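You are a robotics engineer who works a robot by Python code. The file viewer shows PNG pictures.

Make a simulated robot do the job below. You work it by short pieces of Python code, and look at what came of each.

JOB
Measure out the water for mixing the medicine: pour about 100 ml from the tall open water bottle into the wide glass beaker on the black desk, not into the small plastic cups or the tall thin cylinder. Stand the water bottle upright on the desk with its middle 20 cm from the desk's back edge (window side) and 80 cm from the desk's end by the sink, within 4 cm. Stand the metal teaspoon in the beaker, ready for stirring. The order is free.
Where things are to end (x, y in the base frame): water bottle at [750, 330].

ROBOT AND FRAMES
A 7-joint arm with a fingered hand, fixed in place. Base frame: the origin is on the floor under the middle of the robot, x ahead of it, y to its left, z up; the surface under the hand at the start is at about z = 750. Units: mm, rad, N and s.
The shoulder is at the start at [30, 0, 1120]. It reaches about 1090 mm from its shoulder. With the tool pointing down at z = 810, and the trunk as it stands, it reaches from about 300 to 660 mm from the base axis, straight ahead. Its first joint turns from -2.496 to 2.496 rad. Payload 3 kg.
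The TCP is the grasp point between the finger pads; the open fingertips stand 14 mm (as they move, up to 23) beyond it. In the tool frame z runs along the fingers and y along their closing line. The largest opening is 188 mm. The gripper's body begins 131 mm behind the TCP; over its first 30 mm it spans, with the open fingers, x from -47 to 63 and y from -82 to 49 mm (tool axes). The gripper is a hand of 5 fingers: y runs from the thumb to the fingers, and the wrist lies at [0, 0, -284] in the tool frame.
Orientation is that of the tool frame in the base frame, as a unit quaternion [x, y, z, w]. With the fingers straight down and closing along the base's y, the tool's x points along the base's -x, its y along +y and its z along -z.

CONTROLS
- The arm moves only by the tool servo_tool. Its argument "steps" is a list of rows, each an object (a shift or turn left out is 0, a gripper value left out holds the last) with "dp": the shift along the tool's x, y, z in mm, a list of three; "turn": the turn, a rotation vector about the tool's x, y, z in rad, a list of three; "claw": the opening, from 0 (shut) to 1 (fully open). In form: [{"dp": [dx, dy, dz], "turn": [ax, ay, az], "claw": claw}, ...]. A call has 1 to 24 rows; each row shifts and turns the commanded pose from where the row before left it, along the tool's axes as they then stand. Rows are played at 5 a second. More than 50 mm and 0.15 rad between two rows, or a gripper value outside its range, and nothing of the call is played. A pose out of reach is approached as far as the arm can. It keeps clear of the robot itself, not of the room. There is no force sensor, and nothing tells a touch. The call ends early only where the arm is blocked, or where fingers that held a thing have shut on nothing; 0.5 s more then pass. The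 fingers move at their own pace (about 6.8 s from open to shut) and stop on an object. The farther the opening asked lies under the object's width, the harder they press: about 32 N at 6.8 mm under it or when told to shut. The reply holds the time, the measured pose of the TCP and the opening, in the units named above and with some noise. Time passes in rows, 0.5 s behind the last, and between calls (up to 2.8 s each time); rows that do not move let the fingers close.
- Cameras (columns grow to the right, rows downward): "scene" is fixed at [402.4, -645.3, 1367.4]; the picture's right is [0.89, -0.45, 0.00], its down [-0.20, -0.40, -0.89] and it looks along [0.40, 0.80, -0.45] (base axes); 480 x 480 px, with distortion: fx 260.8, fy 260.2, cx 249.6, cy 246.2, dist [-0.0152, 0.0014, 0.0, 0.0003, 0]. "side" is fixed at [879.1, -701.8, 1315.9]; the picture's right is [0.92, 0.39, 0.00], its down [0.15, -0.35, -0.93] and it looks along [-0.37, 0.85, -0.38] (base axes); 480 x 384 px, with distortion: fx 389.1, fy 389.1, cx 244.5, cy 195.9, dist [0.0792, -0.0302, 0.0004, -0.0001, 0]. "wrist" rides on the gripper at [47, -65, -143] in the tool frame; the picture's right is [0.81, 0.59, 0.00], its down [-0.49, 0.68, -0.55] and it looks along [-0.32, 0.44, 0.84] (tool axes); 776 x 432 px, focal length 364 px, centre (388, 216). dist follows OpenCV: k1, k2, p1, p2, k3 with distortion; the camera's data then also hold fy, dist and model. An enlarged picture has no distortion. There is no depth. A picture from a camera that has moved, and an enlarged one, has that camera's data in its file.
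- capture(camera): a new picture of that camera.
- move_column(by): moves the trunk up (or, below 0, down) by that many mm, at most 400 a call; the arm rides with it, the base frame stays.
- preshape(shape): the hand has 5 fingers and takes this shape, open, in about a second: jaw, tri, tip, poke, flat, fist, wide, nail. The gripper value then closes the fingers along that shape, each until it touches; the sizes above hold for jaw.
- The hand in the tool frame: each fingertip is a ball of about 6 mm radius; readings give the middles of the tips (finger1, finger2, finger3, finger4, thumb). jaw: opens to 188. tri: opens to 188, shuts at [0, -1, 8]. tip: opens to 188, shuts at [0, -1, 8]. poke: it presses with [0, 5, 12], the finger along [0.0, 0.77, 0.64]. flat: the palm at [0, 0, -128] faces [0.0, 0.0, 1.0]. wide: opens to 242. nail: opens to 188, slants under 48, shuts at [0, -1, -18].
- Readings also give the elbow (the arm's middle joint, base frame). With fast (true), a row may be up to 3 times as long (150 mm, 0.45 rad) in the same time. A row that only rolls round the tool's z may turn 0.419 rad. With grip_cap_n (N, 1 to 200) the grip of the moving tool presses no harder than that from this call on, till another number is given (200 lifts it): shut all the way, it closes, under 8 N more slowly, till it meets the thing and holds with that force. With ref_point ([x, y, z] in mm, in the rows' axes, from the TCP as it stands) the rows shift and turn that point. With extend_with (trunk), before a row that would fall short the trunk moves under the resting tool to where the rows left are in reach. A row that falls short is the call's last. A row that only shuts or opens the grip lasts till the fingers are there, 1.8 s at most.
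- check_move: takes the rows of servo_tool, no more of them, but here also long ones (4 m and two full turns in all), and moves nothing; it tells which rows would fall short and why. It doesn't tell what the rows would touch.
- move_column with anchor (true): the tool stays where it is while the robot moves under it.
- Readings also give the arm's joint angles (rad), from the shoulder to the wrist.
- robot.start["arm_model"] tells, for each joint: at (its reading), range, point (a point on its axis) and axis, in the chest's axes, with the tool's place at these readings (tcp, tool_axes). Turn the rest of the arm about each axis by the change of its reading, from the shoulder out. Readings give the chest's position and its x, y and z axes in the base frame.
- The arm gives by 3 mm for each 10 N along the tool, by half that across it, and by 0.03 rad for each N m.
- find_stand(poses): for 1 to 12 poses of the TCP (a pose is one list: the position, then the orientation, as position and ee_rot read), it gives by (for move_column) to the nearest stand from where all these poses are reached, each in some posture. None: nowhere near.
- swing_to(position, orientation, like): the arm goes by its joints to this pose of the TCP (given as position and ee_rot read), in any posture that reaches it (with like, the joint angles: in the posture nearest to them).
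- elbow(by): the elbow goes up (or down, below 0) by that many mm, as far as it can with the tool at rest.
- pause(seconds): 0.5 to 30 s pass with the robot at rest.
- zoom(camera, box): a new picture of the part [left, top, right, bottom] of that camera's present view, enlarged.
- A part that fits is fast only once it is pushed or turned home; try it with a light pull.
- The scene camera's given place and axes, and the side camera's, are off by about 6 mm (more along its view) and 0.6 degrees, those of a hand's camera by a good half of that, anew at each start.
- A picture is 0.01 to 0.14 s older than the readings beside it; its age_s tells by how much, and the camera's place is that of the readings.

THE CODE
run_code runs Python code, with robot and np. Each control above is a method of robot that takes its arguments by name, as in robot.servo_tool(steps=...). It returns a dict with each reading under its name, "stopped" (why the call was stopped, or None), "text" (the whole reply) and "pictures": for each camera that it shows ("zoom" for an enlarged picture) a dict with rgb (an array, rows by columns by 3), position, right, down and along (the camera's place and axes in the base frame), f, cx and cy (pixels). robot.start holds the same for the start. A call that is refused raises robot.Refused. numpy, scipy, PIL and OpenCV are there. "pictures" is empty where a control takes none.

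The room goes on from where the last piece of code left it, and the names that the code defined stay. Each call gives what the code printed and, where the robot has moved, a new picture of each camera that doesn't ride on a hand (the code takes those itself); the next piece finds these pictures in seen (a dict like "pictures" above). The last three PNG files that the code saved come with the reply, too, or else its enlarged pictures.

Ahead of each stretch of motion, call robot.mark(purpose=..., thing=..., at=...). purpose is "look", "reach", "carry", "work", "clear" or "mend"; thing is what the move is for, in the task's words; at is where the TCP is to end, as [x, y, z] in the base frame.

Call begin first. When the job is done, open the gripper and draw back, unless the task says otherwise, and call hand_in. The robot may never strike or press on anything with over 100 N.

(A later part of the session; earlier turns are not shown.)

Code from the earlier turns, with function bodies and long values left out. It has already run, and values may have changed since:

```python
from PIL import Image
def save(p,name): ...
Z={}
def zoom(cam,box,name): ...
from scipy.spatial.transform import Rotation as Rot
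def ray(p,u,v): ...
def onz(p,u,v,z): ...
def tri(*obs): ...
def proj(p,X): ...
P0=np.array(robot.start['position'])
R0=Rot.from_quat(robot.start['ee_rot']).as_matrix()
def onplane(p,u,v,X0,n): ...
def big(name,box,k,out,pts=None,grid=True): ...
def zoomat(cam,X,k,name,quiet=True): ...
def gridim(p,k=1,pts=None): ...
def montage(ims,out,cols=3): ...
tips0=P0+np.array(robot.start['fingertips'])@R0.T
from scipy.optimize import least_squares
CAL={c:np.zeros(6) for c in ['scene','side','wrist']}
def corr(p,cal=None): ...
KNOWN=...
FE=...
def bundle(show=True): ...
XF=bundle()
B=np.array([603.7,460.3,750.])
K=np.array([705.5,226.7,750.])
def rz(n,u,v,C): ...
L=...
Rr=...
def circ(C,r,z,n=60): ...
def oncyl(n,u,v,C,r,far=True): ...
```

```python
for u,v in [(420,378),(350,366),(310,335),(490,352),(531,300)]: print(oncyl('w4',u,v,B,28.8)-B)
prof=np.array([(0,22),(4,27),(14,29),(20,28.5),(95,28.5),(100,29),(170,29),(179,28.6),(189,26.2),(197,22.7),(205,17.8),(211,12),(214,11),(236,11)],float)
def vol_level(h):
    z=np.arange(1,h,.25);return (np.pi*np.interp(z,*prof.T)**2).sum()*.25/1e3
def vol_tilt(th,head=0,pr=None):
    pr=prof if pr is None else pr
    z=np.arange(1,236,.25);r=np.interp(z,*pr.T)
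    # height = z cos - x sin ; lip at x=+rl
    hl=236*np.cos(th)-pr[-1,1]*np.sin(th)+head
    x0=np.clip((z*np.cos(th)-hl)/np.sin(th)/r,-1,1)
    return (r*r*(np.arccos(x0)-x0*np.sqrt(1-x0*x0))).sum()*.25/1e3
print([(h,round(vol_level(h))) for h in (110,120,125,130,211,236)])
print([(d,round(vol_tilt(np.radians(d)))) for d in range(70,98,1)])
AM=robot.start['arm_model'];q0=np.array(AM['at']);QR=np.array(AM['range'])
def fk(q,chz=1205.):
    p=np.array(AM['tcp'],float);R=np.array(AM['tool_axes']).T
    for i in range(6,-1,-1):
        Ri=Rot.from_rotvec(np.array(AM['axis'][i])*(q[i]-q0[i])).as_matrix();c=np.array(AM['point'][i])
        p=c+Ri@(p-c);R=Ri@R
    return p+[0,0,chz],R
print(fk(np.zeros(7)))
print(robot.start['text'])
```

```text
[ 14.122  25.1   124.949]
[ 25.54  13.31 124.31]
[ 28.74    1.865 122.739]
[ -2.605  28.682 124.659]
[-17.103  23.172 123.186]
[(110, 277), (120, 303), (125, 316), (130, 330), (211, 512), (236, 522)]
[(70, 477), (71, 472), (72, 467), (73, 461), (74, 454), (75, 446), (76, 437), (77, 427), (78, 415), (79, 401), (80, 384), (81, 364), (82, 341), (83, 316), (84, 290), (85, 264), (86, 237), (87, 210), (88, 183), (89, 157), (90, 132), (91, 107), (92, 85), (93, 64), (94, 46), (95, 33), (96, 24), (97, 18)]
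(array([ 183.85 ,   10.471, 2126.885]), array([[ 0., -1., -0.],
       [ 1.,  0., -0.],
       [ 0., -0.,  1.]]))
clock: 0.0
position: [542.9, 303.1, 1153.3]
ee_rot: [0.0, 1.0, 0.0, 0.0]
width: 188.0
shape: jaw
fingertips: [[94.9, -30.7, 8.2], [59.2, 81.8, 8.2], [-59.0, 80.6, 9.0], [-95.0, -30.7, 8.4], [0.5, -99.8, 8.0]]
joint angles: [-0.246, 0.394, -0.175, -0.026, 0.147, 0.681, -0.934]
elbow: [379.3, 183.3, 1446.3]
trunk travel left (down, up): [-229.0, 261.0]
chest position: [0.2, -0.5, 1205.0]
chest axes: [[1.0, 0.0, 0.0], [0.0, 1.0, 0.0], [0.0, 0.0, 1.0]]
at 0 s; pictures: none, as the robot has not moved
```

```python
def Rx(a): c,s=np.cos(a),np.sin(a);return np.array([[1,0,0],[0,c,-s],[0,s,c]])
def Ry(a): c,s=np.cos(a),np.sin(a);return np.array([[c,0,s],[0,1,0],[-s,0,c]])
def Rz(a): c,s=np.cos(a),np.sin(a);return np.array([[c,-s,0],[s,c,0],[0,0,1]])
def fk(q,chz=1205.,full=False):
    Ls=60.6;p=np.array([30,0,chz]);R=Rz(-q[0]);pts=[p]
    for M in [Ry(q[1])]*3+[Rx(q[2])]*2+[Ry(q[3])]*4:
        R=R@M;p=p+R[:,2]*Ls;pts.append(p)
    R=R@Rz(q[4]);p=p+R[:,2]*56.4;pts.append(p)
    for l in (Ls,Ls,284):
        R=R@Ry(q[5]);p=p+R[:,2]*l;pts.append(p)
    R=R@Rz(q[6]+np.pi/2)
    return (p,R,np.array(pts)) if full else (p,R)
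print(fk(q0,full=True))
D=np.radians
def ori(az,pitch,roll=0): # tool z at azimuth az, pitch below horizontal; y to the left
    return Rz(D(az))@Ry(D(90+pitch))@Rz(D(roll))
def ik(p,R,chz,qs,w3=3):
    def res(q):
        pp,RR=fk(q,chz);return np.r_[pp-p,300*Rot.from_matrix(RR.T@R).as_rotvec(),(q-qs)*np.array([1,3,2,4,1,3,1])*.3]
    s=least_squares(res,np.clip(qs,QR[:,0]+1e-3,QR[:,1]-1e-3),bounds=QR.T);return s.x,round(float(np.linalg.norm(s.fun[:6])),1)
def tiltR(az,th): return Rot.from_rotvec(-np.array([np.cos(D(az)),np.sin(D(az)),0])*D(th)).as_matrix()
keys={'pre':([505,438,915],ori(13,15)),'grasp':([596,458,890],ori(13,15)),'lift':([596,458,1020],ori(13,15)),'pour':([700,115,866],tiltR(0,87)@ori(0,15)),'pour10':([715,115,866],tiltR(10,87)@ori(10,15)),'place':([742,328,890],ori(13,15)),
 'spoon':([480,-59,740],ori(-21,90)),'spoonup':([480,-59,850],ori(-21,90)),'spin':([750,240,860],ori(18,28)),'spabove':([750,240,980],ori(18,28))}
for chz in (1205,1100,1000):
    print(chz)
    for k,(p,R) in keys.items():
        q,e=ik(np.array(p,float),R,chz,np.array([-np.arctan2(p[1],p[0]),.3,0,.4,0,-.3 if 'spoon' not in k else .2,-1.57]));print('  ',k,q,e)
print(robot.find_stand(poses=[list(map(float,p))+list(Rot.from_matrix(R).as_quat()) for p,R in keys.values()])['text'])
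```

```text
(array([ 542.399,  303.985, 1153.046]), array([[-1.   , -0.   , -0.001],
       [-0.   ,  1.   ,  0.   ],
       [ 0.001,  0.   , -1.   ]]), array([[  30.   ,    0.   , 1205.   ],
       [  52.59 ,    5.657, 1260.947],
       [  94.302,   16.104, 1303.648],
       [ 148.728,   29.734, 1326.546],
       [ 199.772,   53.365, 1349.096],
       [ 245.881,   86.279, 1370.613],
       [ 291.381,  119.032, 1393.62 ],
       [ 336.239,  151.602, 1418.101],
       [ 380.423,  183.965, 1444.039],
       [ 423.902,  216.098, 1471.414],
       [ 464.368,  246.004, 1496.892],
       [ 512.003,  281.243, 1484.184],
       [ 542.605,  303.912, 1437.046],
       [ 542.399,  303.985, 1153.046]]))
1205
   pre [-1.279  0.485  0.076  0.422  0.902 -0.442 -1.579] 0.0
   grasp [-1.06   0.541  0.029  0.32   0.838 -0.38  -1.753] 0.0
   lift [-1.087  0.403  0.073  0.408  0.805 -0.377 -1.828] 0.0
   pour [-0.939  0.646  0.227  0.293  0.749 -0.463 -3.002] 11.4
   pour10 [-0.621  0.633  0.118  0.324  0.481 -0.521 -3.002] 0.0
   place [-0.605  0.548  0.016  0.303  0.389 -0.348 -1.678] 0.0
   spoon [ 0.147  0.444 -0.017  0.376  0.026  0.101 -1.344] 0.0
   spoonup [ 0.151  0.338 -0.026  0.42   0.063  0.149 -1.369] 0.0
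   spin [-0.326  0.502 -0.001  0.344  0.016 -0.274 -1.575] 0.0
   spabove [-0.326  0.382 -0.001  0.411  0.018 -0.243 -1.577] 0.0
1100
   pre [-1.259  0.369  0.089  0.489  0.896 -0.442 -1.68 ] 0.0
   grasp [-1.09   0.428  0.071  0.396  0.8   -0.38  -1.801] 0.0
   lift [-1.072  0.308  0.069  0.438  0.88  -0.348 -1.992] 0.0
   pour [-0.473  0.506 -0.105  0.424  0.924 -0.53  -3.002] 11.8
   pour10 [-0.361  0.502 -0.083  0.443  0.617 -0.555 -3.002] 0.0
   place [-0.614  0.436  0.03   0.381  0.379 -0.341 -1.702] 0.0
   spoon [ 0.151  0.343 -0.026  0.419  0.062  0.146 -1.368] 0.0
   spoonup [ 0.149  0.251 -0.024  0.426  0.055  0.228 -1.364] 0.0
   spin [-0.326  0.396 -0.001  0.405  0.017 -0.249 -1.576] 0.0
   spabove [-0.324  0.293 -0.004  0.429  0.023 -0.178 -1.579] 0.0
1000
   pre [-1.232  0.269  0.07   0.519  0.973 -0.412 -1.844] 0.0
   grasp [-1.076  0.333  0.071  0.433  0.851 -0.359 -1.936] 0.0
   lift [-1.075  0.234  0.075  0.433  1.018 -0.311 -2.248] 0.0
   pour [-0.354  0.401 -0.315  0.469  1.194 -0.453 -3.002] 4.8
   pour10 [-0.362  0.393 -0.137  0.51   0.696 -0.519 -2.955] 0.0
   place [-0.6    0.344  0.021  0.417  0.426 -0.302 -1.775] 0.0
   spoon [ 0.149  0.259 -0.024  0.427  0.057  0.219 -1.365] 0.0
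   spoonup [ 0.149  0.189 -0.02   0.398  0.04   0.327 -1.354] 0.0
   spin [-0.325  0.309 -0.003  0.428  0.021 -0.193 -1.579] 0.0
   spabove [-0.318  0.227 -0.01   0.414  0.027 -0.092 -1.575] 0.0
by: 0.0
at 0 s; pictures: scene, side
```

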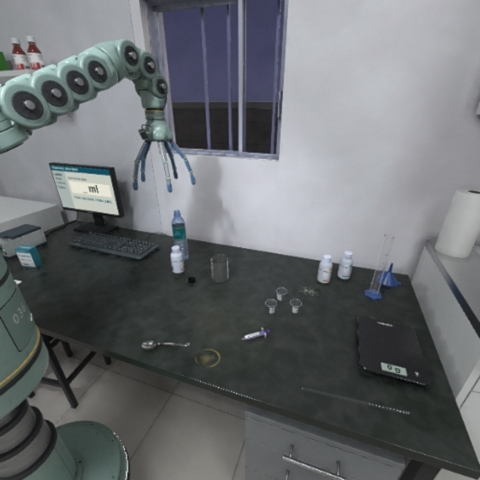

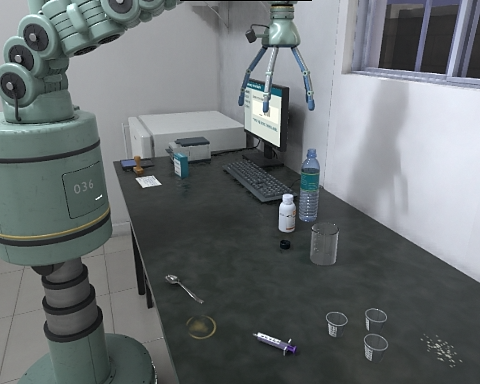

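```python
robot.mark(purpose='reach',thing='water bottle',at=[596,459,890])
r=robot.preshape(shape='tri');print(r['text'])
r=robot.move_column(by=-100);print(r['text']);ST=r
zoomat('side',np.array(r['position'])+[0,0,60],3,'h4');zoomat('scene',np.array(r['position'])+[0,0,60],4,'h5')
montage([gridim(Z['h4'],1.5),gridim(Z['h5'],1.5)],'a.png')
```

```text
clock: 0.9
position: [543.0, 303.2, 1153.4]
ee_rot: [0.0, 1.0, 0.0, 0.0]
width: 188.0
shape: tri
fingertips: [[137.4, -45.2, -17.1], [59.2, 81.8, 8.2], [-59.0, 80.6, 9.0], [-137.2, -45.9, -16.7], [0.5, -99.8, 8.0]]
joint angles: [-0.246, 0.394, -0.175, -0.026, 0.147, 0.681, -0.934]
elbow: [379.3, 183.3, 1446.3]
trunk travel left (down, up): [-229.0, 261.0]
chest position: [0.2, -0.5, 1205.0]
chest axes: [[1.0, 0.0, 0.0], [0.0, 1.0, 0.0], [0.0, 0.0, 1.0]]
clock: 2.7
position: [542.8, 305.2, 1055.0]
ee_rot: [0.0, 1.0, 0.001, 0.0]
width: 187.7
shape: tri
fingertips: [[138.0, -45.1, -18.8], [59.2, 81.8, 8.2], [-59.0, 80.6, 9.0], [-138.2, -44.9, -18.7], [0.5, -99.8, 8.0]]
joint angles: [-0.244, 0.394, -0.176, -0.028, 0.147, 0.681, -0.934]
elbow: [381.5, 184.9, 1345.3]
trunk travel left (down, up): [-129.0, 361.0]
chest position: [-0.2, 0.0, 1104.3]
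chest axes: [[1.0, 0.0, 0.0], [0.0, 1.0, 0.0], [0.0, 0.0, 1.0]]
at 3 s; pictures: scene, side, a.png
```

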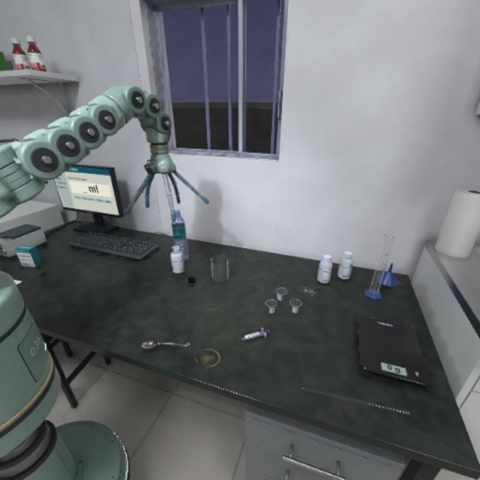

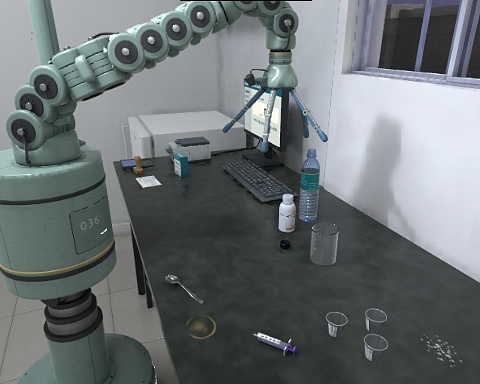

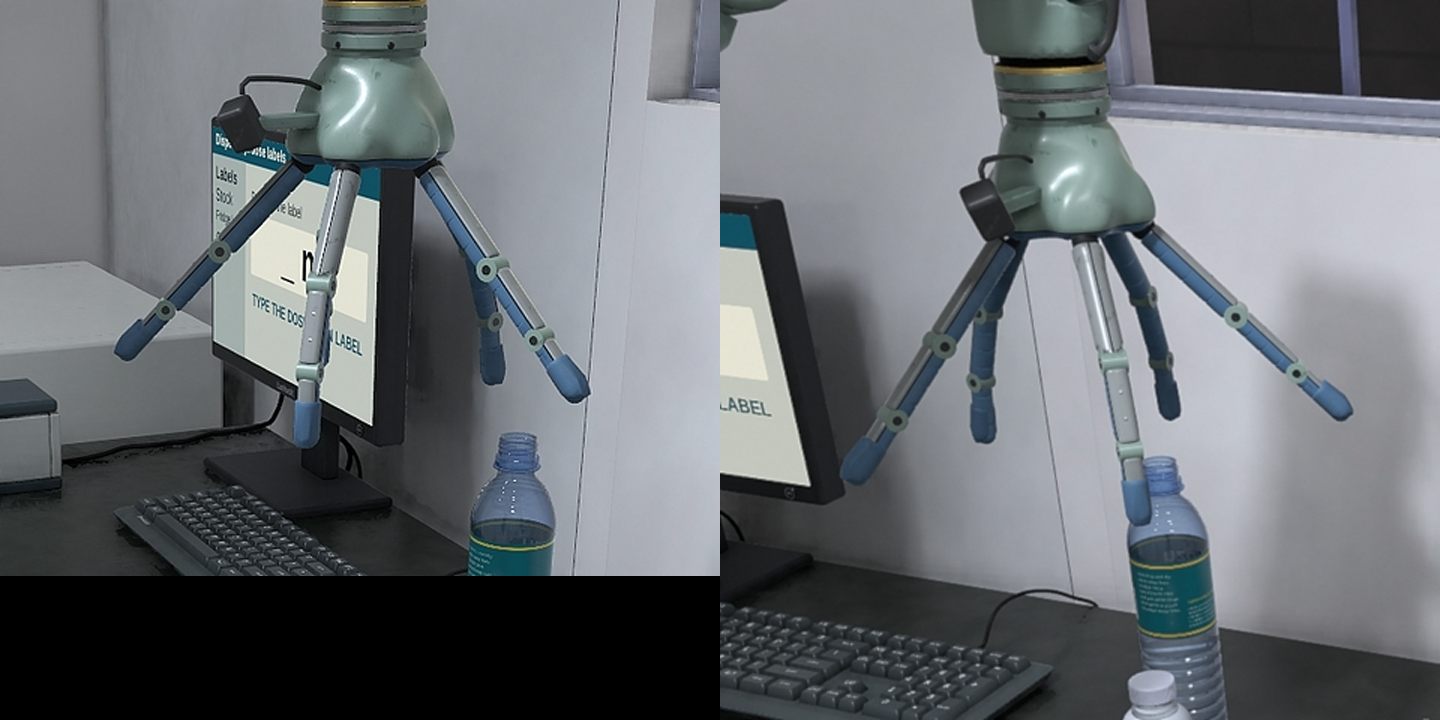

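```python
MED=np.array([562.5,361.4,750.]);CAP=np.array([591.5,251.6,750.]);GOAL=np.array([750,330,750.])
def seg(a,b,r,n=8): return [np.r_[np.array(a)+(np.array(b)-np.array(a))*t,r] for t in np.linspace(0,1,n)]
def hand(w):
    S=[];r=w/2+6;zt=8+9*(1-((r-50)/50)**2)
    j2=np.array([r-3,zt-35]);b=np.array([38.5,-133]);d=np.linalg.norm(j2-b);u=(j2-b)/d
    a=(72**2-49.5**2+d*d)/(2*d);j1=b+u*a+np.array([u[1],-u[0]])*np.sqrt(max(72**2-a*a,0))
    for ang in (54,126,270):
        e=np.array([np.cos(D(ang)),np.sin(D(ang))]);P=[np.r_[e*x[0],x[1]] for x in (b,j1,j2,(r,zt))]
        for i in range(3): S+=seg(P[i],P[i+1],9 if i<2 else 8)
    for ang in (-18,198):
        e=np.array([np.cos(D(ang)),np.sin(D(ang))]);S+=seg(np.r_[e*38.5,-133],np.r_[e*145,-19],8.5,20)
    S+=[np.r_[0,0,-160,48],np.r_[0,0,-215,35],np.r_[0,0,-260,50],np.r_[0,0,-284,55],np.r_[49,-68,-152,26]]
    return np.array(S)
def dcyl(P,C,r,h):
    dr=np.linalg.norm(P[:,:2]-C[:2],axis=1)-r;dz=P[:,2]-(750+h)
    return np.where((dr<0)&(dz<0),np.maximum(dr,dz),np.hypot(np.maximum(dr,0),np.maximum(dz,0)))
def clear(S,p,R,bottle=None):
    P=p+S[:,:3]@R.T;r=S[:,3]
    o={'desk':(P[:,2]-750-r).min(),'med':(np.minimum(dcyl(P,MED,26,92),dcyl(P,MED,17,114))-r).min(),'cap':(dcyl(P,CAP,17,16)-r).min(),'beaker':(dcyl(P,K,36,95)-r).min()}
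    kx=(P[:,:2]-[420.6,521.1])@np.array([-.7,.714]);ky=(P[:,:2]-[420.6,521.1])@np.array([.714,.7])
    o['kbd']=(np.sqrt(np.maximum(-kx,0)**2+np.maximum(np.maximum(-ky,ky-150),0)**2+np.maximum(P[:,2]-778,0)**2)-r).min()
    o['wall']=((1345-P[:,0]-P[:,1])/2**.5-r).min()
    if bottle is not None:o['bottle']=(np.minimum(dcyl(P,bottle,30,200),dcyl(P,bottle,17,237))-r).min()
    return {k:round(float(v),1) for k,v in o.items()}
def gpose(C,az,pit,h,zt=6):
    R=ori(az,pit);return C+[0,0,h]-R[:,2]*zt,R
for az in (0,8,15):
  for pit,h in ((0,155),(10,146),(15,142),(20,136),(25,130)):
    print(az,pit,h,clear(hand(90),*gpose(B,az,pit,h),B),clear(hand(90),*gpose(GOAL,az,pit,h)))
```

```text
0 0 155 {'desk': 8.6, 'med': 22.0, 'cap': 138.9, 'beaker': 170.3, 'kbd': 93.8, 'wall': 153.7, 'bottle': 2.4} {'desk': 8.6, 'med': -1.9, 'cap': 64.0, 'beaker': 17.2, 'kbd': 177.8, 'wall': 142.4}
0 10 146 {'desk': 6.0, 'med': 20.1, 'cap': 142.4, 'beaker': 167.0, 'kbd': 112.1, 'wall': 150.2, 'bottle': 2.1} {'desk': 6.0, 'med': 16.9, 'cap': 74.2, 'beaker': 14.1, 'kbd': 203.4, 'wall': 138.9}
0 15 142 {'desk': 6.8, 'med': 22.7, 'cap': 145.2, 'beaker': 165.8, 'kbd': 116.8, 'wall': 148.5, 'bottle': 1.9} {'desk': 6.8, 'med': 27.1, 'cap': 69.2, 'beaker': 16.0, 'kbd': 218.3, 'wall': 137.2}
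0 20 136 {'desk': 6.5, 'med': 27.1, 'cap': 148.5, 'beaker': 164.3, 'kbd': 117.0, 'wall': 147.0, 'bottle': 1.7} {'desk': 6.5, 'med': 35.4, 'cap': 63.0, 'beaker': 19.6, 'kbd': 232.5, 'wall': 135.7}
0 25 130 {'desk': 7.1, 'med': 32.6, 'cap': 152.2, 'beaker': 163.1, 'kbd': 117.5, 'wall': 145.5, 'bottle': 1.1} {'desk': 7.1, 'med': 43.8, 'cap': 56.4, 'beaker': 24.4, 'kbd': 247.3, 'wall': 134.2}
8 0 155 {'desk': 8.6, 'med': 19.3, 'cap': 135.5, 'beaker': 169.2, 'kbd': 105.4, 'wall': 157.1, 'bottle': 2.4} {'desk': 8.6, 'med': 10.8, 'cap': 64.0, 'beaker': 14.1, 'kbd': 212.3, 'wall': 145.8}
8 10 146 {'desk': 6.0, 'med': 13.3, 'cap': 134.8, 'beaker': 165.9, 'kbd': 117.9, 'wall': 153.1, 'bottle': 2.1} {'desk': 6.0, 'med': 26.4, 'cap': 73.8, 'beaker': 7.7, 'kbd': 234.5, 'wall': 141.7}
8 15 142 {'desk': 6.8, 'med': 13.2, 'cap': 135.8, 'beaker': 164.6, 'kbd': 119.2, 'wall': 151.2, 'bottle': 1.9} {'desk': 6.8, 'med': 35.5, 'cap': 69.5, 'beaker': 6.8, 'kbd': 247.3, 'wall': 139.9}
8 20 136 {'desk': 6.5, 'med': 15.6, 'cap': 137.4, 'beaker': 163.1, 'kbd': 119.5, 'wall': 149.4, 'bottle': 1.7} {'desk': 6.5, 'med': 43.0, 'cap': 63.7, 'beaker': 8.2, 'kbd': 259.5, 'wall': 138.1}
8 25 130 {'desk': 7.1, 'med': 19.7, 'cap': 139.5, 'beaker': 161.8, 'kbd': 120.0, 'wall': 147.8, 'bottle': 1.1} {'desk': 7.1, 'med': 50.6, 'cap': 57.2, 'beaker': 11.5, 'kbd': 272.2, 'wall': 136.5}
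15 0 155 {'desk': 8.6, 'med': 15.3, 'cap': 133.5, 'beaker': 169.2, 'kbd': 117.6, 'wall': 160.5, 'bottle': 2.4} {'desk': 8.6, 'med': 26.5, 'cap': 66.1, 'beaker': 9.7, 'kbd': 244.0, 'wall': 149.2}
15 10 146 {'desk': 6.0, 'med': 8.9, 'cap': 129.1, 'beaker': 165.9, 'kbd': 120.9, 'wall': 156.2, 'bottle': 2.1} {'desk': 6.0, 'med': 39.2, 'cap': 75.3, 'beaker': 3.5, 'kbd': 263.5, 'wall': 144.9}
15 15 142 {'desk': 6.8, 'med': 5.9, 'cap': 128.2, 'beaker': 164.6, 'kbd': 122.4, 'wall': 154.1, 'bottle': 1.9} {'desk': 6.8, 'med': 46.8, 'cap': 71.8, 'beaker': 0.1, 'kbd': 274.7, 'wall': 142.8}
15 20 136 {'desk': 6.5, 'med': 5.9, 'cap': 128.2, 'beaker': 163.0, 'kbd': 122.6, 'wall': 152.2, 'bottle': 1.7} {'desk': 6.5, 'med': 53.3, 'cap': 66.5, 'beaker': -1.0, 'kbd': 285.2, 'wall': 140.9}
15 25 130 {'desk': 7.1, 'med': 8.5, 'cap': 128.9, 'beaker': 161.7, 'kbd': 123.1, 'wall': 150.5, 'bottle': 1.1} {'desk': 7.1, 'med': 57.2, 'cap': 60.7, 'beaker': 0.4, 'kbd': 291.1, 'wall': 139.2}
at 3 s; pictures: none, as the robot has not moved
```

```python
from scipy.spatial.transform import Slerp
from math import comb
def pose(r): return np.array(r['position'],float),Rot.from_quat(r['ee_rot']).as_matrix()
def bez(P,t): n=len(P)-1;return sum(comb(n,i)*t**i*(1-t)**(n-i)*np.array(P[i],float) for i in range(n+1))
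def sl(Ra,Rb,t): return Ra@Rot.from_rotvec(Rot.from_matrix(Ra.T@Rb).as_rotvec()*t).as_matrix()
def ease(t): t=np.clip(t,0,1);return t*t*(3-2*t)
def rows(path,start,claw=None):
    p,R=start;out=[]
    for i,(p2,R2) in enumerate(path):
        row={'dp':[float(x) for x in R.T@(p2-p)],'turn':[float(x) for x in Rot.from_matrix(R.T@R2).as_rotvec()]}
        if claw is not None: row['claw']=float(claw[i] if np.ndim(claw) else claw)
        out.append(row);p,R=p2,R2
    return out
def stats(rs): return len(rs),round(max(np.linalg.norm(r['dp']) for r in rs),1),round(max(np.linalg.norm(r['turn']) for r in rs),3)
def minclear(path,S,bottle=None):
    cs=[clear(S[i] if isinstance(S,list) else S,p,R,bottle) for i,(p,R) in enumerate(path)];return {k:min(c[k] for c in cs) for k in cs[0]}
CUR=pose(ST)
Rg=ori(0,15);pg=B+[0,4.5,144]-Rg[:,2]*4
ppre=pg-Rg[:,2]*80
N=17;ts=[ease((i+1)/N) for i in range(N)]
path1=[(bez([CUR[0],[500,370,1050],ppre-Rg[:,2]*60+[0,0,25],ppre],t),sl(CUR[1],Rg,t)) for t in ts]
ws=[max(120,188-5.5*(i+1)) for i in range(N)]
r1=rows(path1,CUR,120/188);print(stats(r1),minclear(path1,[hand(w) for w in ws],B))
print(robot.check_move(steps=r1)['text'])
# bottle frame in tool
Tb=(Rg.T@(B-pg),Rg.T)
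def pourpose(th,lip,az=-5,Tb_=None):
    t,Rt=Tb_ or Tb
    Rb=Rz(D(az))@Rx(-D(th));pb=np.array(lip)-Rb@np.array([0,12,236])
    R=Rb@Rt.T;return pb-R@t,R
LIP=K+Rz(D(-5))@np.array([0,-11,0])+[0,0,112]
chain=path1[1::2]+[path1[-1],(pg,Rg),(pg+[0,0,135],Rg),pourpose(30,LIP+[-40,150,240]),pourpose(60,LIP+[0,0,80]),pourpose(80,LIP),pourpose(92,LIP),pourpose(60,LIP+[0,0,80]),pourpose(30,LIP+[20,60,230]),(pg-B+GOAL+[0,0,120],Rg),(pg-B+GOAL,Rg),(ppre-B+GOAL,Rg)]
print(robot.check_move(steps=rows(chain,CUR))['text'])
q=np.array(ST['joint angles'])
for p,R in path1+chain[9:]:
    q,e=ik(p,R,1104.3,q);print(p,q,e)
```

```text
(17, np.float64(23.4), np.float64(0.115)) {'desk': 29.0, 'med': 47.0, 'cap': 184.2, 'beaker': 206.7, 'kbd': 96.7, 'wall': 189.1, 'bottle': 42.2}
every row is in reach
fingertips at the last pose, as now bent (base frame): [[469.0, 418.0, 786.0], [515.0, 544.0, 855.0], [545.0, 544.0, 969.0], [541.0, 419.0, 1052.0], [530.0, 363.0, 913.0]]
every row is in reach
fingertips at the last pose, as now bent (base frame): [[616.0, 288.0, 786.0], [661.0, 414.0, 855.0], [692.0, 414.0, 969.0], [687.0, 288.0, 1053.0], [676.0, 233.0, 913.0]]
[ 541.522  307.148 1054.824] [-0.221  0.389 -0.194 -0.023  0.16   0.674 -0.919] 0.0
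[ 537.924  312.764 1054.044] [-0.122  0.37  -0.266 -0.004  0.215  0.646 -0.875] 0.0
[ 532.415  321.767 1052.034] [-0.003  0.345 -0.358  0.014  0.288  0.612 -0.82 ] 0.0
[ 525.491  333.845 1048.069] [ 0.122  0.314 -0.459  0.024  0.371  0.576 -0.755] 0.0
[ 517.759  348.542 1041.573] [ 0.245  0.278 -0.562  0.024  0.453  0.54  -0.678] 0.0
[ 509.927  365.192 1032.287] [ 0.259  0.207 -0.628  0.071  0.596  0.471 -0.662] 0.0
[ 502.762  382.922 1020.348] [ 0.033  0.165 -0.628  0.172  0.629  0.385 -0.679] 0.0
[ 497.023  400.714 1006.279] [-0.165  0.168 -0.628  0.231  0.516  0.321 -0.566] 0.0
[493.36  417.509 990.902] [-0.32   0.19  -0.628  0.267  0.309  0.276 -0.348] 0.0
[492.219 432.343 975.211] [-0.428  0.223 -0.628  0.284  0.023  0.255 -0.052] 0.0
[493.74  444.487 960.209] [-0.492  0.264 -0.628  0.287 -0.285  0.263  0.251] 0.0
[497.697 453.554 946.766] [-0.517  0.308 -0.628  0.28  -0.554  0.294  0.49 ] 0.0
[503.47  459.566 935.508] [-0.513  0.353 -0.628  0.267 -0.768  0.336  0.647] 0.0
[510.085 462.937 926.769] [-0.508  0.394 -0.62   0.255 -0.943  0.376  0.744] 0.0
[516.314 464.391 920.619] [-0.509  0.426 -0.605  0.249 -1.077  0.405  0.803] 0.0
[520.856 464.772 916.969] [-0.512  0.447 -0.592  0.246 -1.162  0.424  0.835] 0.0
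[522.562 464.8   915.741] [-0.513  0.454 -0.587  0.245 -1.191  0.43   0.846] 0.0
[599.836 464.8   895.035] [-0.471  0.511 -0.47   0.208 -1.48   0.417  0.778] 0.0
[ 599.836  464.8   1030.035] [-0.542  0.363 -0.478  0.261 -1.146  0.348  0.642] 0.0
[ 656.162  314.299 1026.972] [-0.446  0.336 -0.469  0.329 -1.184  0.335  0.311] 0.0
[693.5   133.865 903.013] [-0.12   0.444 -0.519  0.376 -1.618  0.407  0.331] 0.0
[692.771 125.539 853.59 ] [-0.137  0.541 -0.411  0.334 -1.831  0.503 -0.033] 0.0
[692.792 125.776 872.67 ] [-0.172  0.537 -0.394  0.339 -1.835  0.52  -0.22 ] 0.0
[693.5   133.865 903.013] [-0.188  0.444 -0.465  0.388 -1.672  0.41   0.366] 0.0
[ 716.162  224.299 1016.972] [-0.322  0.328 -0.42   0.378 -1.53   0.289  0.57 ] 0.0
[ 746.136  334.5   1015.035] [-0.258  0.365 -0.416  0.298 -1.619  0.255  0.903] 0.0
[746.136 334.5   895.035] [-0.229  0.486 -0.388  0.257 -1.86   0.323  0.983] 0.0
[668.862 334.5   915.741] [-0.33   0.408 -0.497  0.348 -1.64   0.32   1.223] 0.0
at 3 s; pictures: scene, side
```

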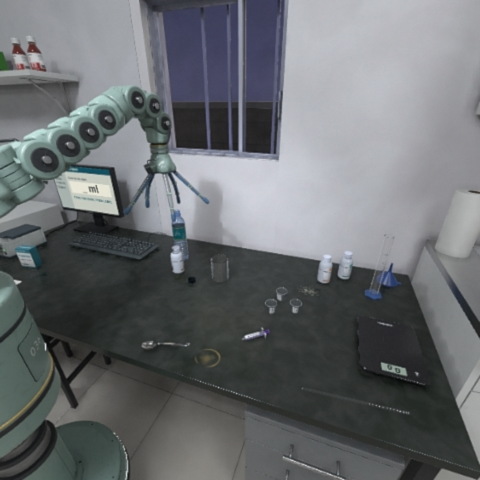

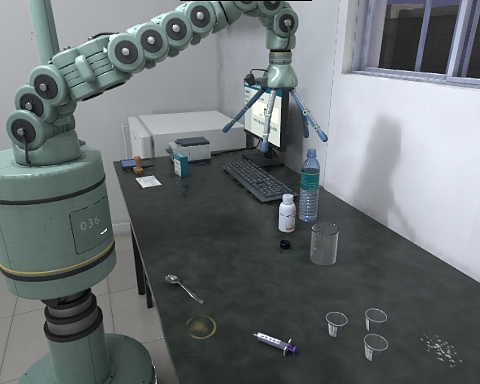

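```python
def go(path,claw=None,start=None,**kw):
    global CMD,ST
    rs=rows(path,start or CMD,claw)
    r=robot.servo_tool(steps=rs,**kw);ST=r;CMD=path[-1]
    p,R=pose(r);print(r['text']);print('stopped',r['stopped'],'| err',p-CMD[0],Rot.from_matrix(R@CMD[1].T).as_rotvec());return r
CMD=CUR
r=go(path1,120/188)
def cap(name):
    p=dict(robot.capture(camera='wrist')['pictures']['wrist']);p['cam']='wrist';Z[name]=p;return p
p=cap('w5')
Image.fromarray(gridim(p,1.5,proj(corr(p),np.vstack([circ(B,29.6,750+h,30) for h in (8,110,170)]+[circ(B,12.7,986,20)])))).save('a.png')
zoomat('side',[520,450,890],3,'s7');zoomat('scene',[520,450,890],5,'c7')
pp,RR=pose(r);tp=pp+np.array(r['fingertips'])@RR.T
montage([gridim(Z[n],1.5,proj(corr(n),tp)) for n in ('s7','c7')],'b.png')
```

```text
clock: 6.6
position: [521.3, 463.1, 913.8]
ee_rot: [0.001, 0.793, 0.002, 0.61]
width: 120.5
shape: tri
fingertips: [[138.5, -45.9, -18.9], [39.7, 52.2, 8.6], [-39.4, 53.5, 7.6], [-139.2, -45.0, -18.2], [0.6, -66.6, 7.4]]
joint angles: [-0.538, 0.454, -0.572, 0.251, -1.204, 0.428, 0.871]
elbow: [158.8, 345.1, 1155.7]
joints allow a turn about the tool's z of: [2.094, -4.014]
trunk travel left (down, up): [-129.0, 361.0]
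chest position: [-0.3, 0.0, 1104.8]
chest axes: [[1.0, 0.0, 0.0001], [0.0, 1.0, 0.0], [-0.0001, 0.0, 1.0]]
stopped None | err [-1.262 -1.7   -1.941] [ 0.004 -0.002  0.001]
at 7 s; pictures: scene, side, a.png, b.png
```

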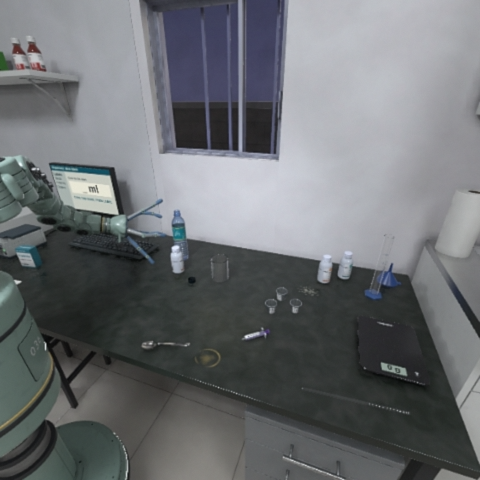

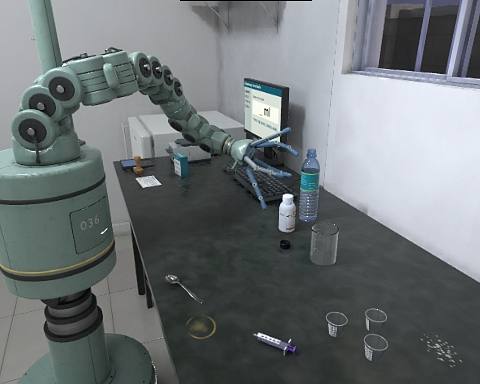

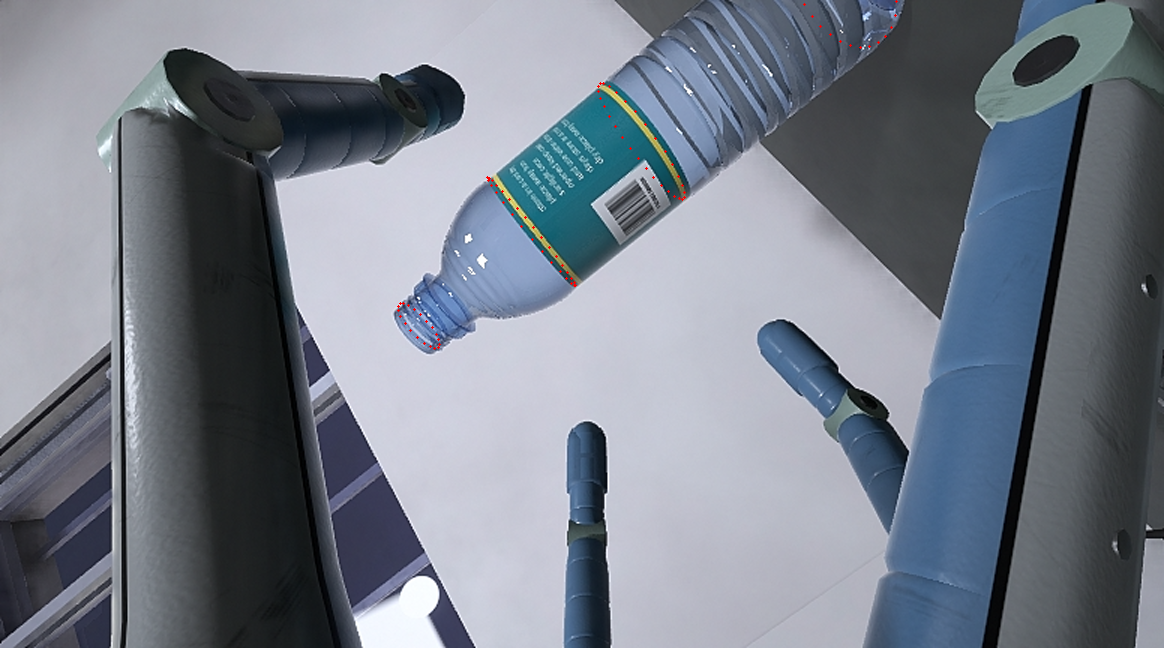

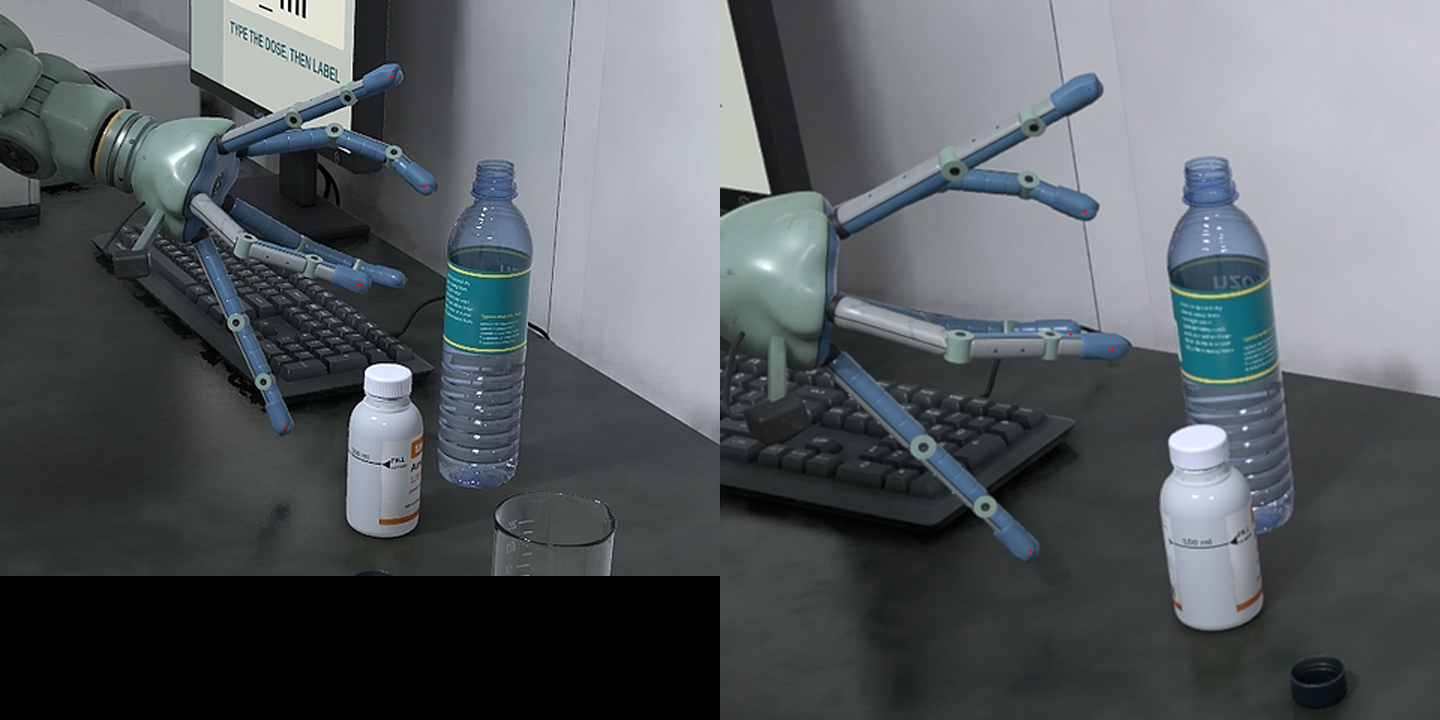

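```python
CMD=(CMD[0]+[-.5,-1.8,-1.8],CMD[1])
pg=B+[0,4.5,144]+Rg[:,2]*2
p0=CMD[0];N=7
path=[(p0+(pg-p0)*ease((i+1)/N),Rg) for i in range(N)]
print(minclear(path,hand(110),B))
r=go(path+[path[-1]]*3,[105/188]*N+[0]*3,grip_cap_n=26)
p=cap('w6')
Image.fromarray(gridim(p,1.5,proj(corr(p),np.vstack([circ(B,29.6,750+h,30) for h in (8,110,170)]+[circ(B,12.7,986,20)])))).save('a.png')
zoomat('side',[580,450,880],4,'s8');zoomat('scene',[580,450,880],6,'c8')
pp,RR=pose(r);tp=pp+np.array(r['fingertips'])@RR.T
montage([gridim(Z[n],1.5,proj(corr(n),np.vstack([tp,circ(B,12.7,986,20),circ(B,28,754,20)]))) for n in ('s8','c8')],'b.png')
```

```text
{'desk': 6.7, 'med': 25.1, 'cap': 147.6, 'beaker': 157.9, 'kbd': 98.1, 'wall': 133.4, 'bottle': 12.9}
clock: 11.3
position: [606.1, 467.0, 894.0]
ee_rot: [0.0, 0.793, 0.001, 0.609]
width: 55.6
shape: tri
fingertips: [[116.7, -37.9, -1.4], [19.1, 25.6, 7.4], [-16.1, 21.8, 6.3], [-113.0, -36.8, 1.6], [0.0, -34.1, 7.0]]
joint angles: [-0.52, 0.51, -0.429, 0.213, -1.508, 0.41, 0.796]
elbow: [231.5, 339.1, 1126.0]
joints allow a turn about the tool's z of: [2.443, -4.014]
trunk travel left (down, up): [-129.0, 361.0]
chest position: [-0.2, 0.0, 1104.2]
chest axes: [[1.0, 0.0, 0.0], [0.0, 1.0, 0.0], [0.0, 0.0, 1.0]]
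stopped None | err [0.468 2.2   0.518] [ 0.002 -0.001  0.001]
at 11 s; pictures: scene, side, a.png, b.png
```

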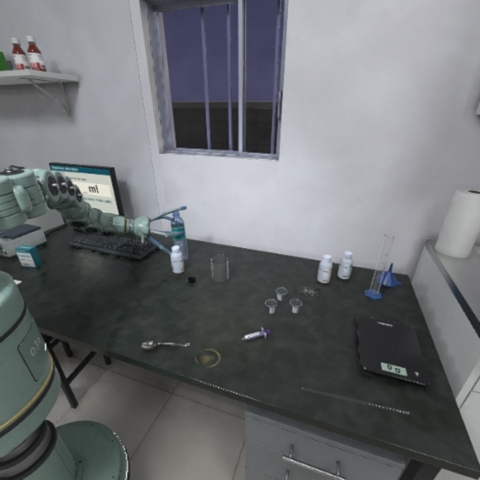

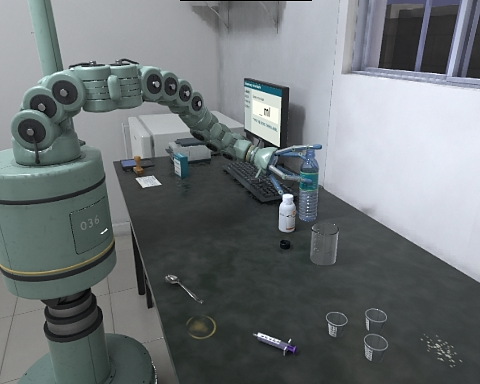

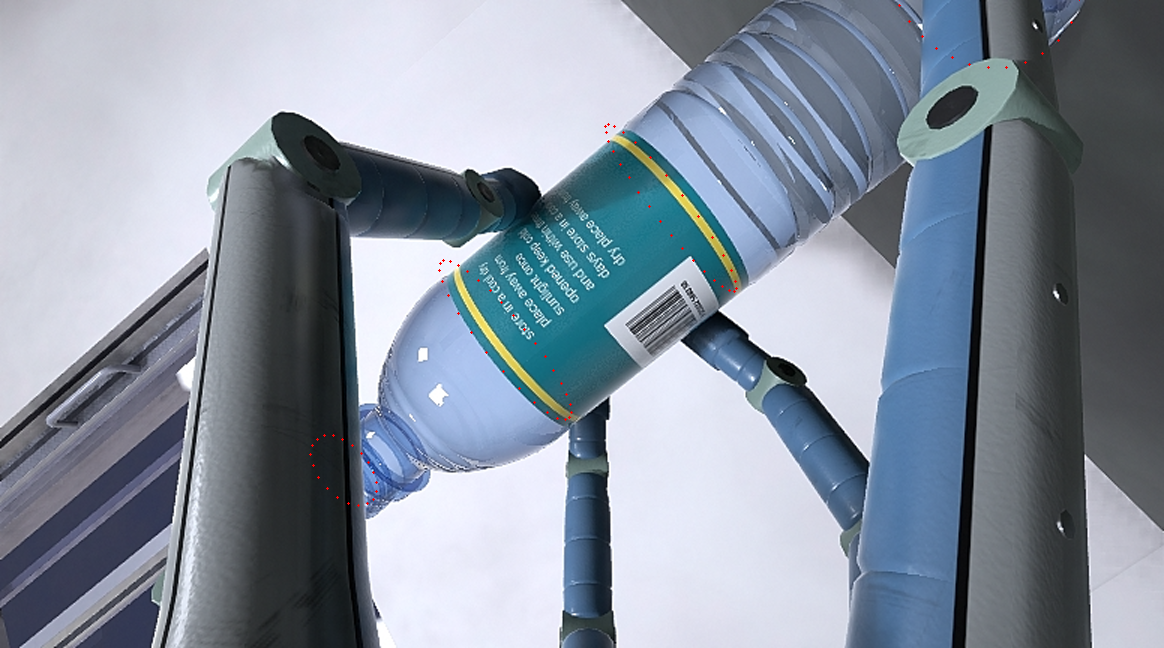

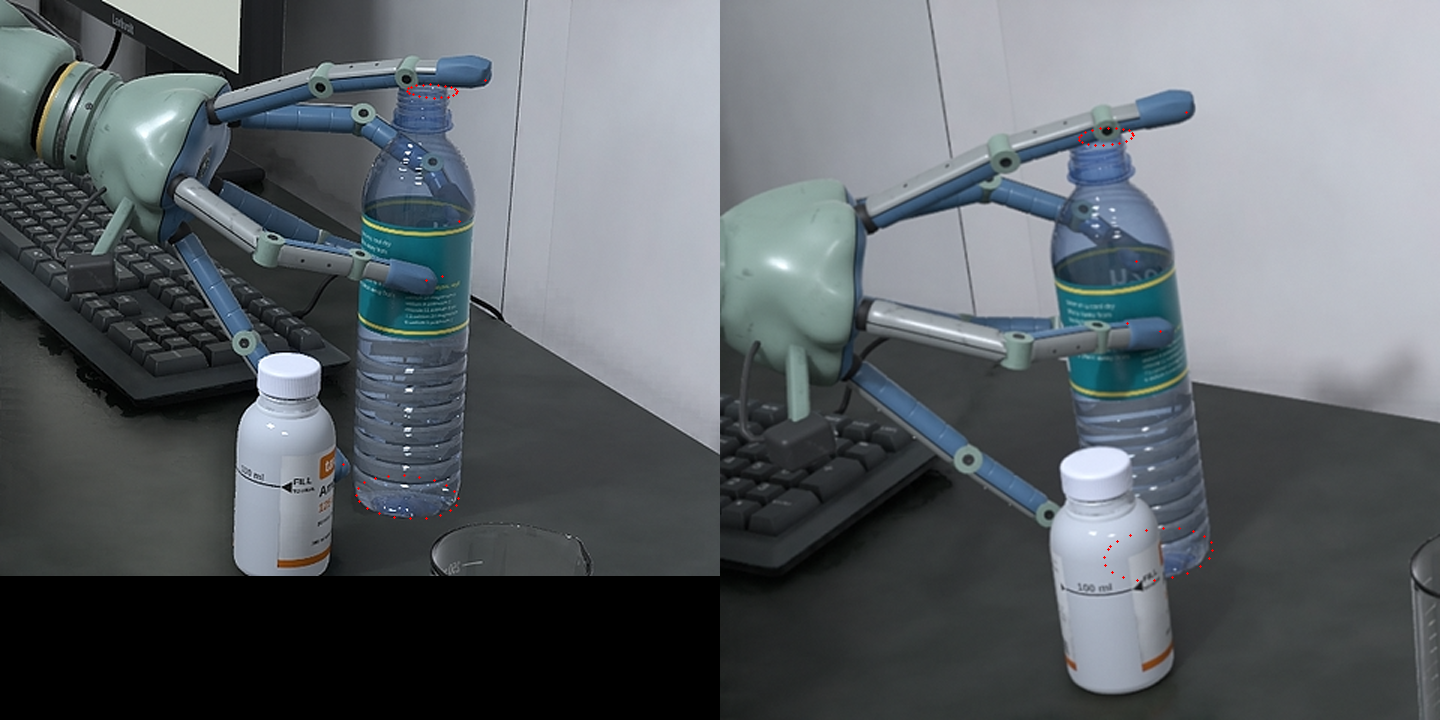

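```python
r=robot.capture(camera='wrist');print(r['text'])
p=cap('w7');pp,RR=pose(r) if 'position' in r else pose(ST)
tp=pp+np.array(r.get('fingertips',ST['fingertips']))@RR.T
Image.fromarray(gridim(p,2,proj(corr(p),tp))).save('a.png')
zoomat('side',B+[0,0,120],4.5,'s9');zoomat('scene',B+[0,0,120],8,'c9')
montage([gridim(Z[n],2,proj(corr(n),tp)) for n in ('s9','c9')],'b.png')
```

```text
taken
at 11 s; pictures: a.png, b.png
```

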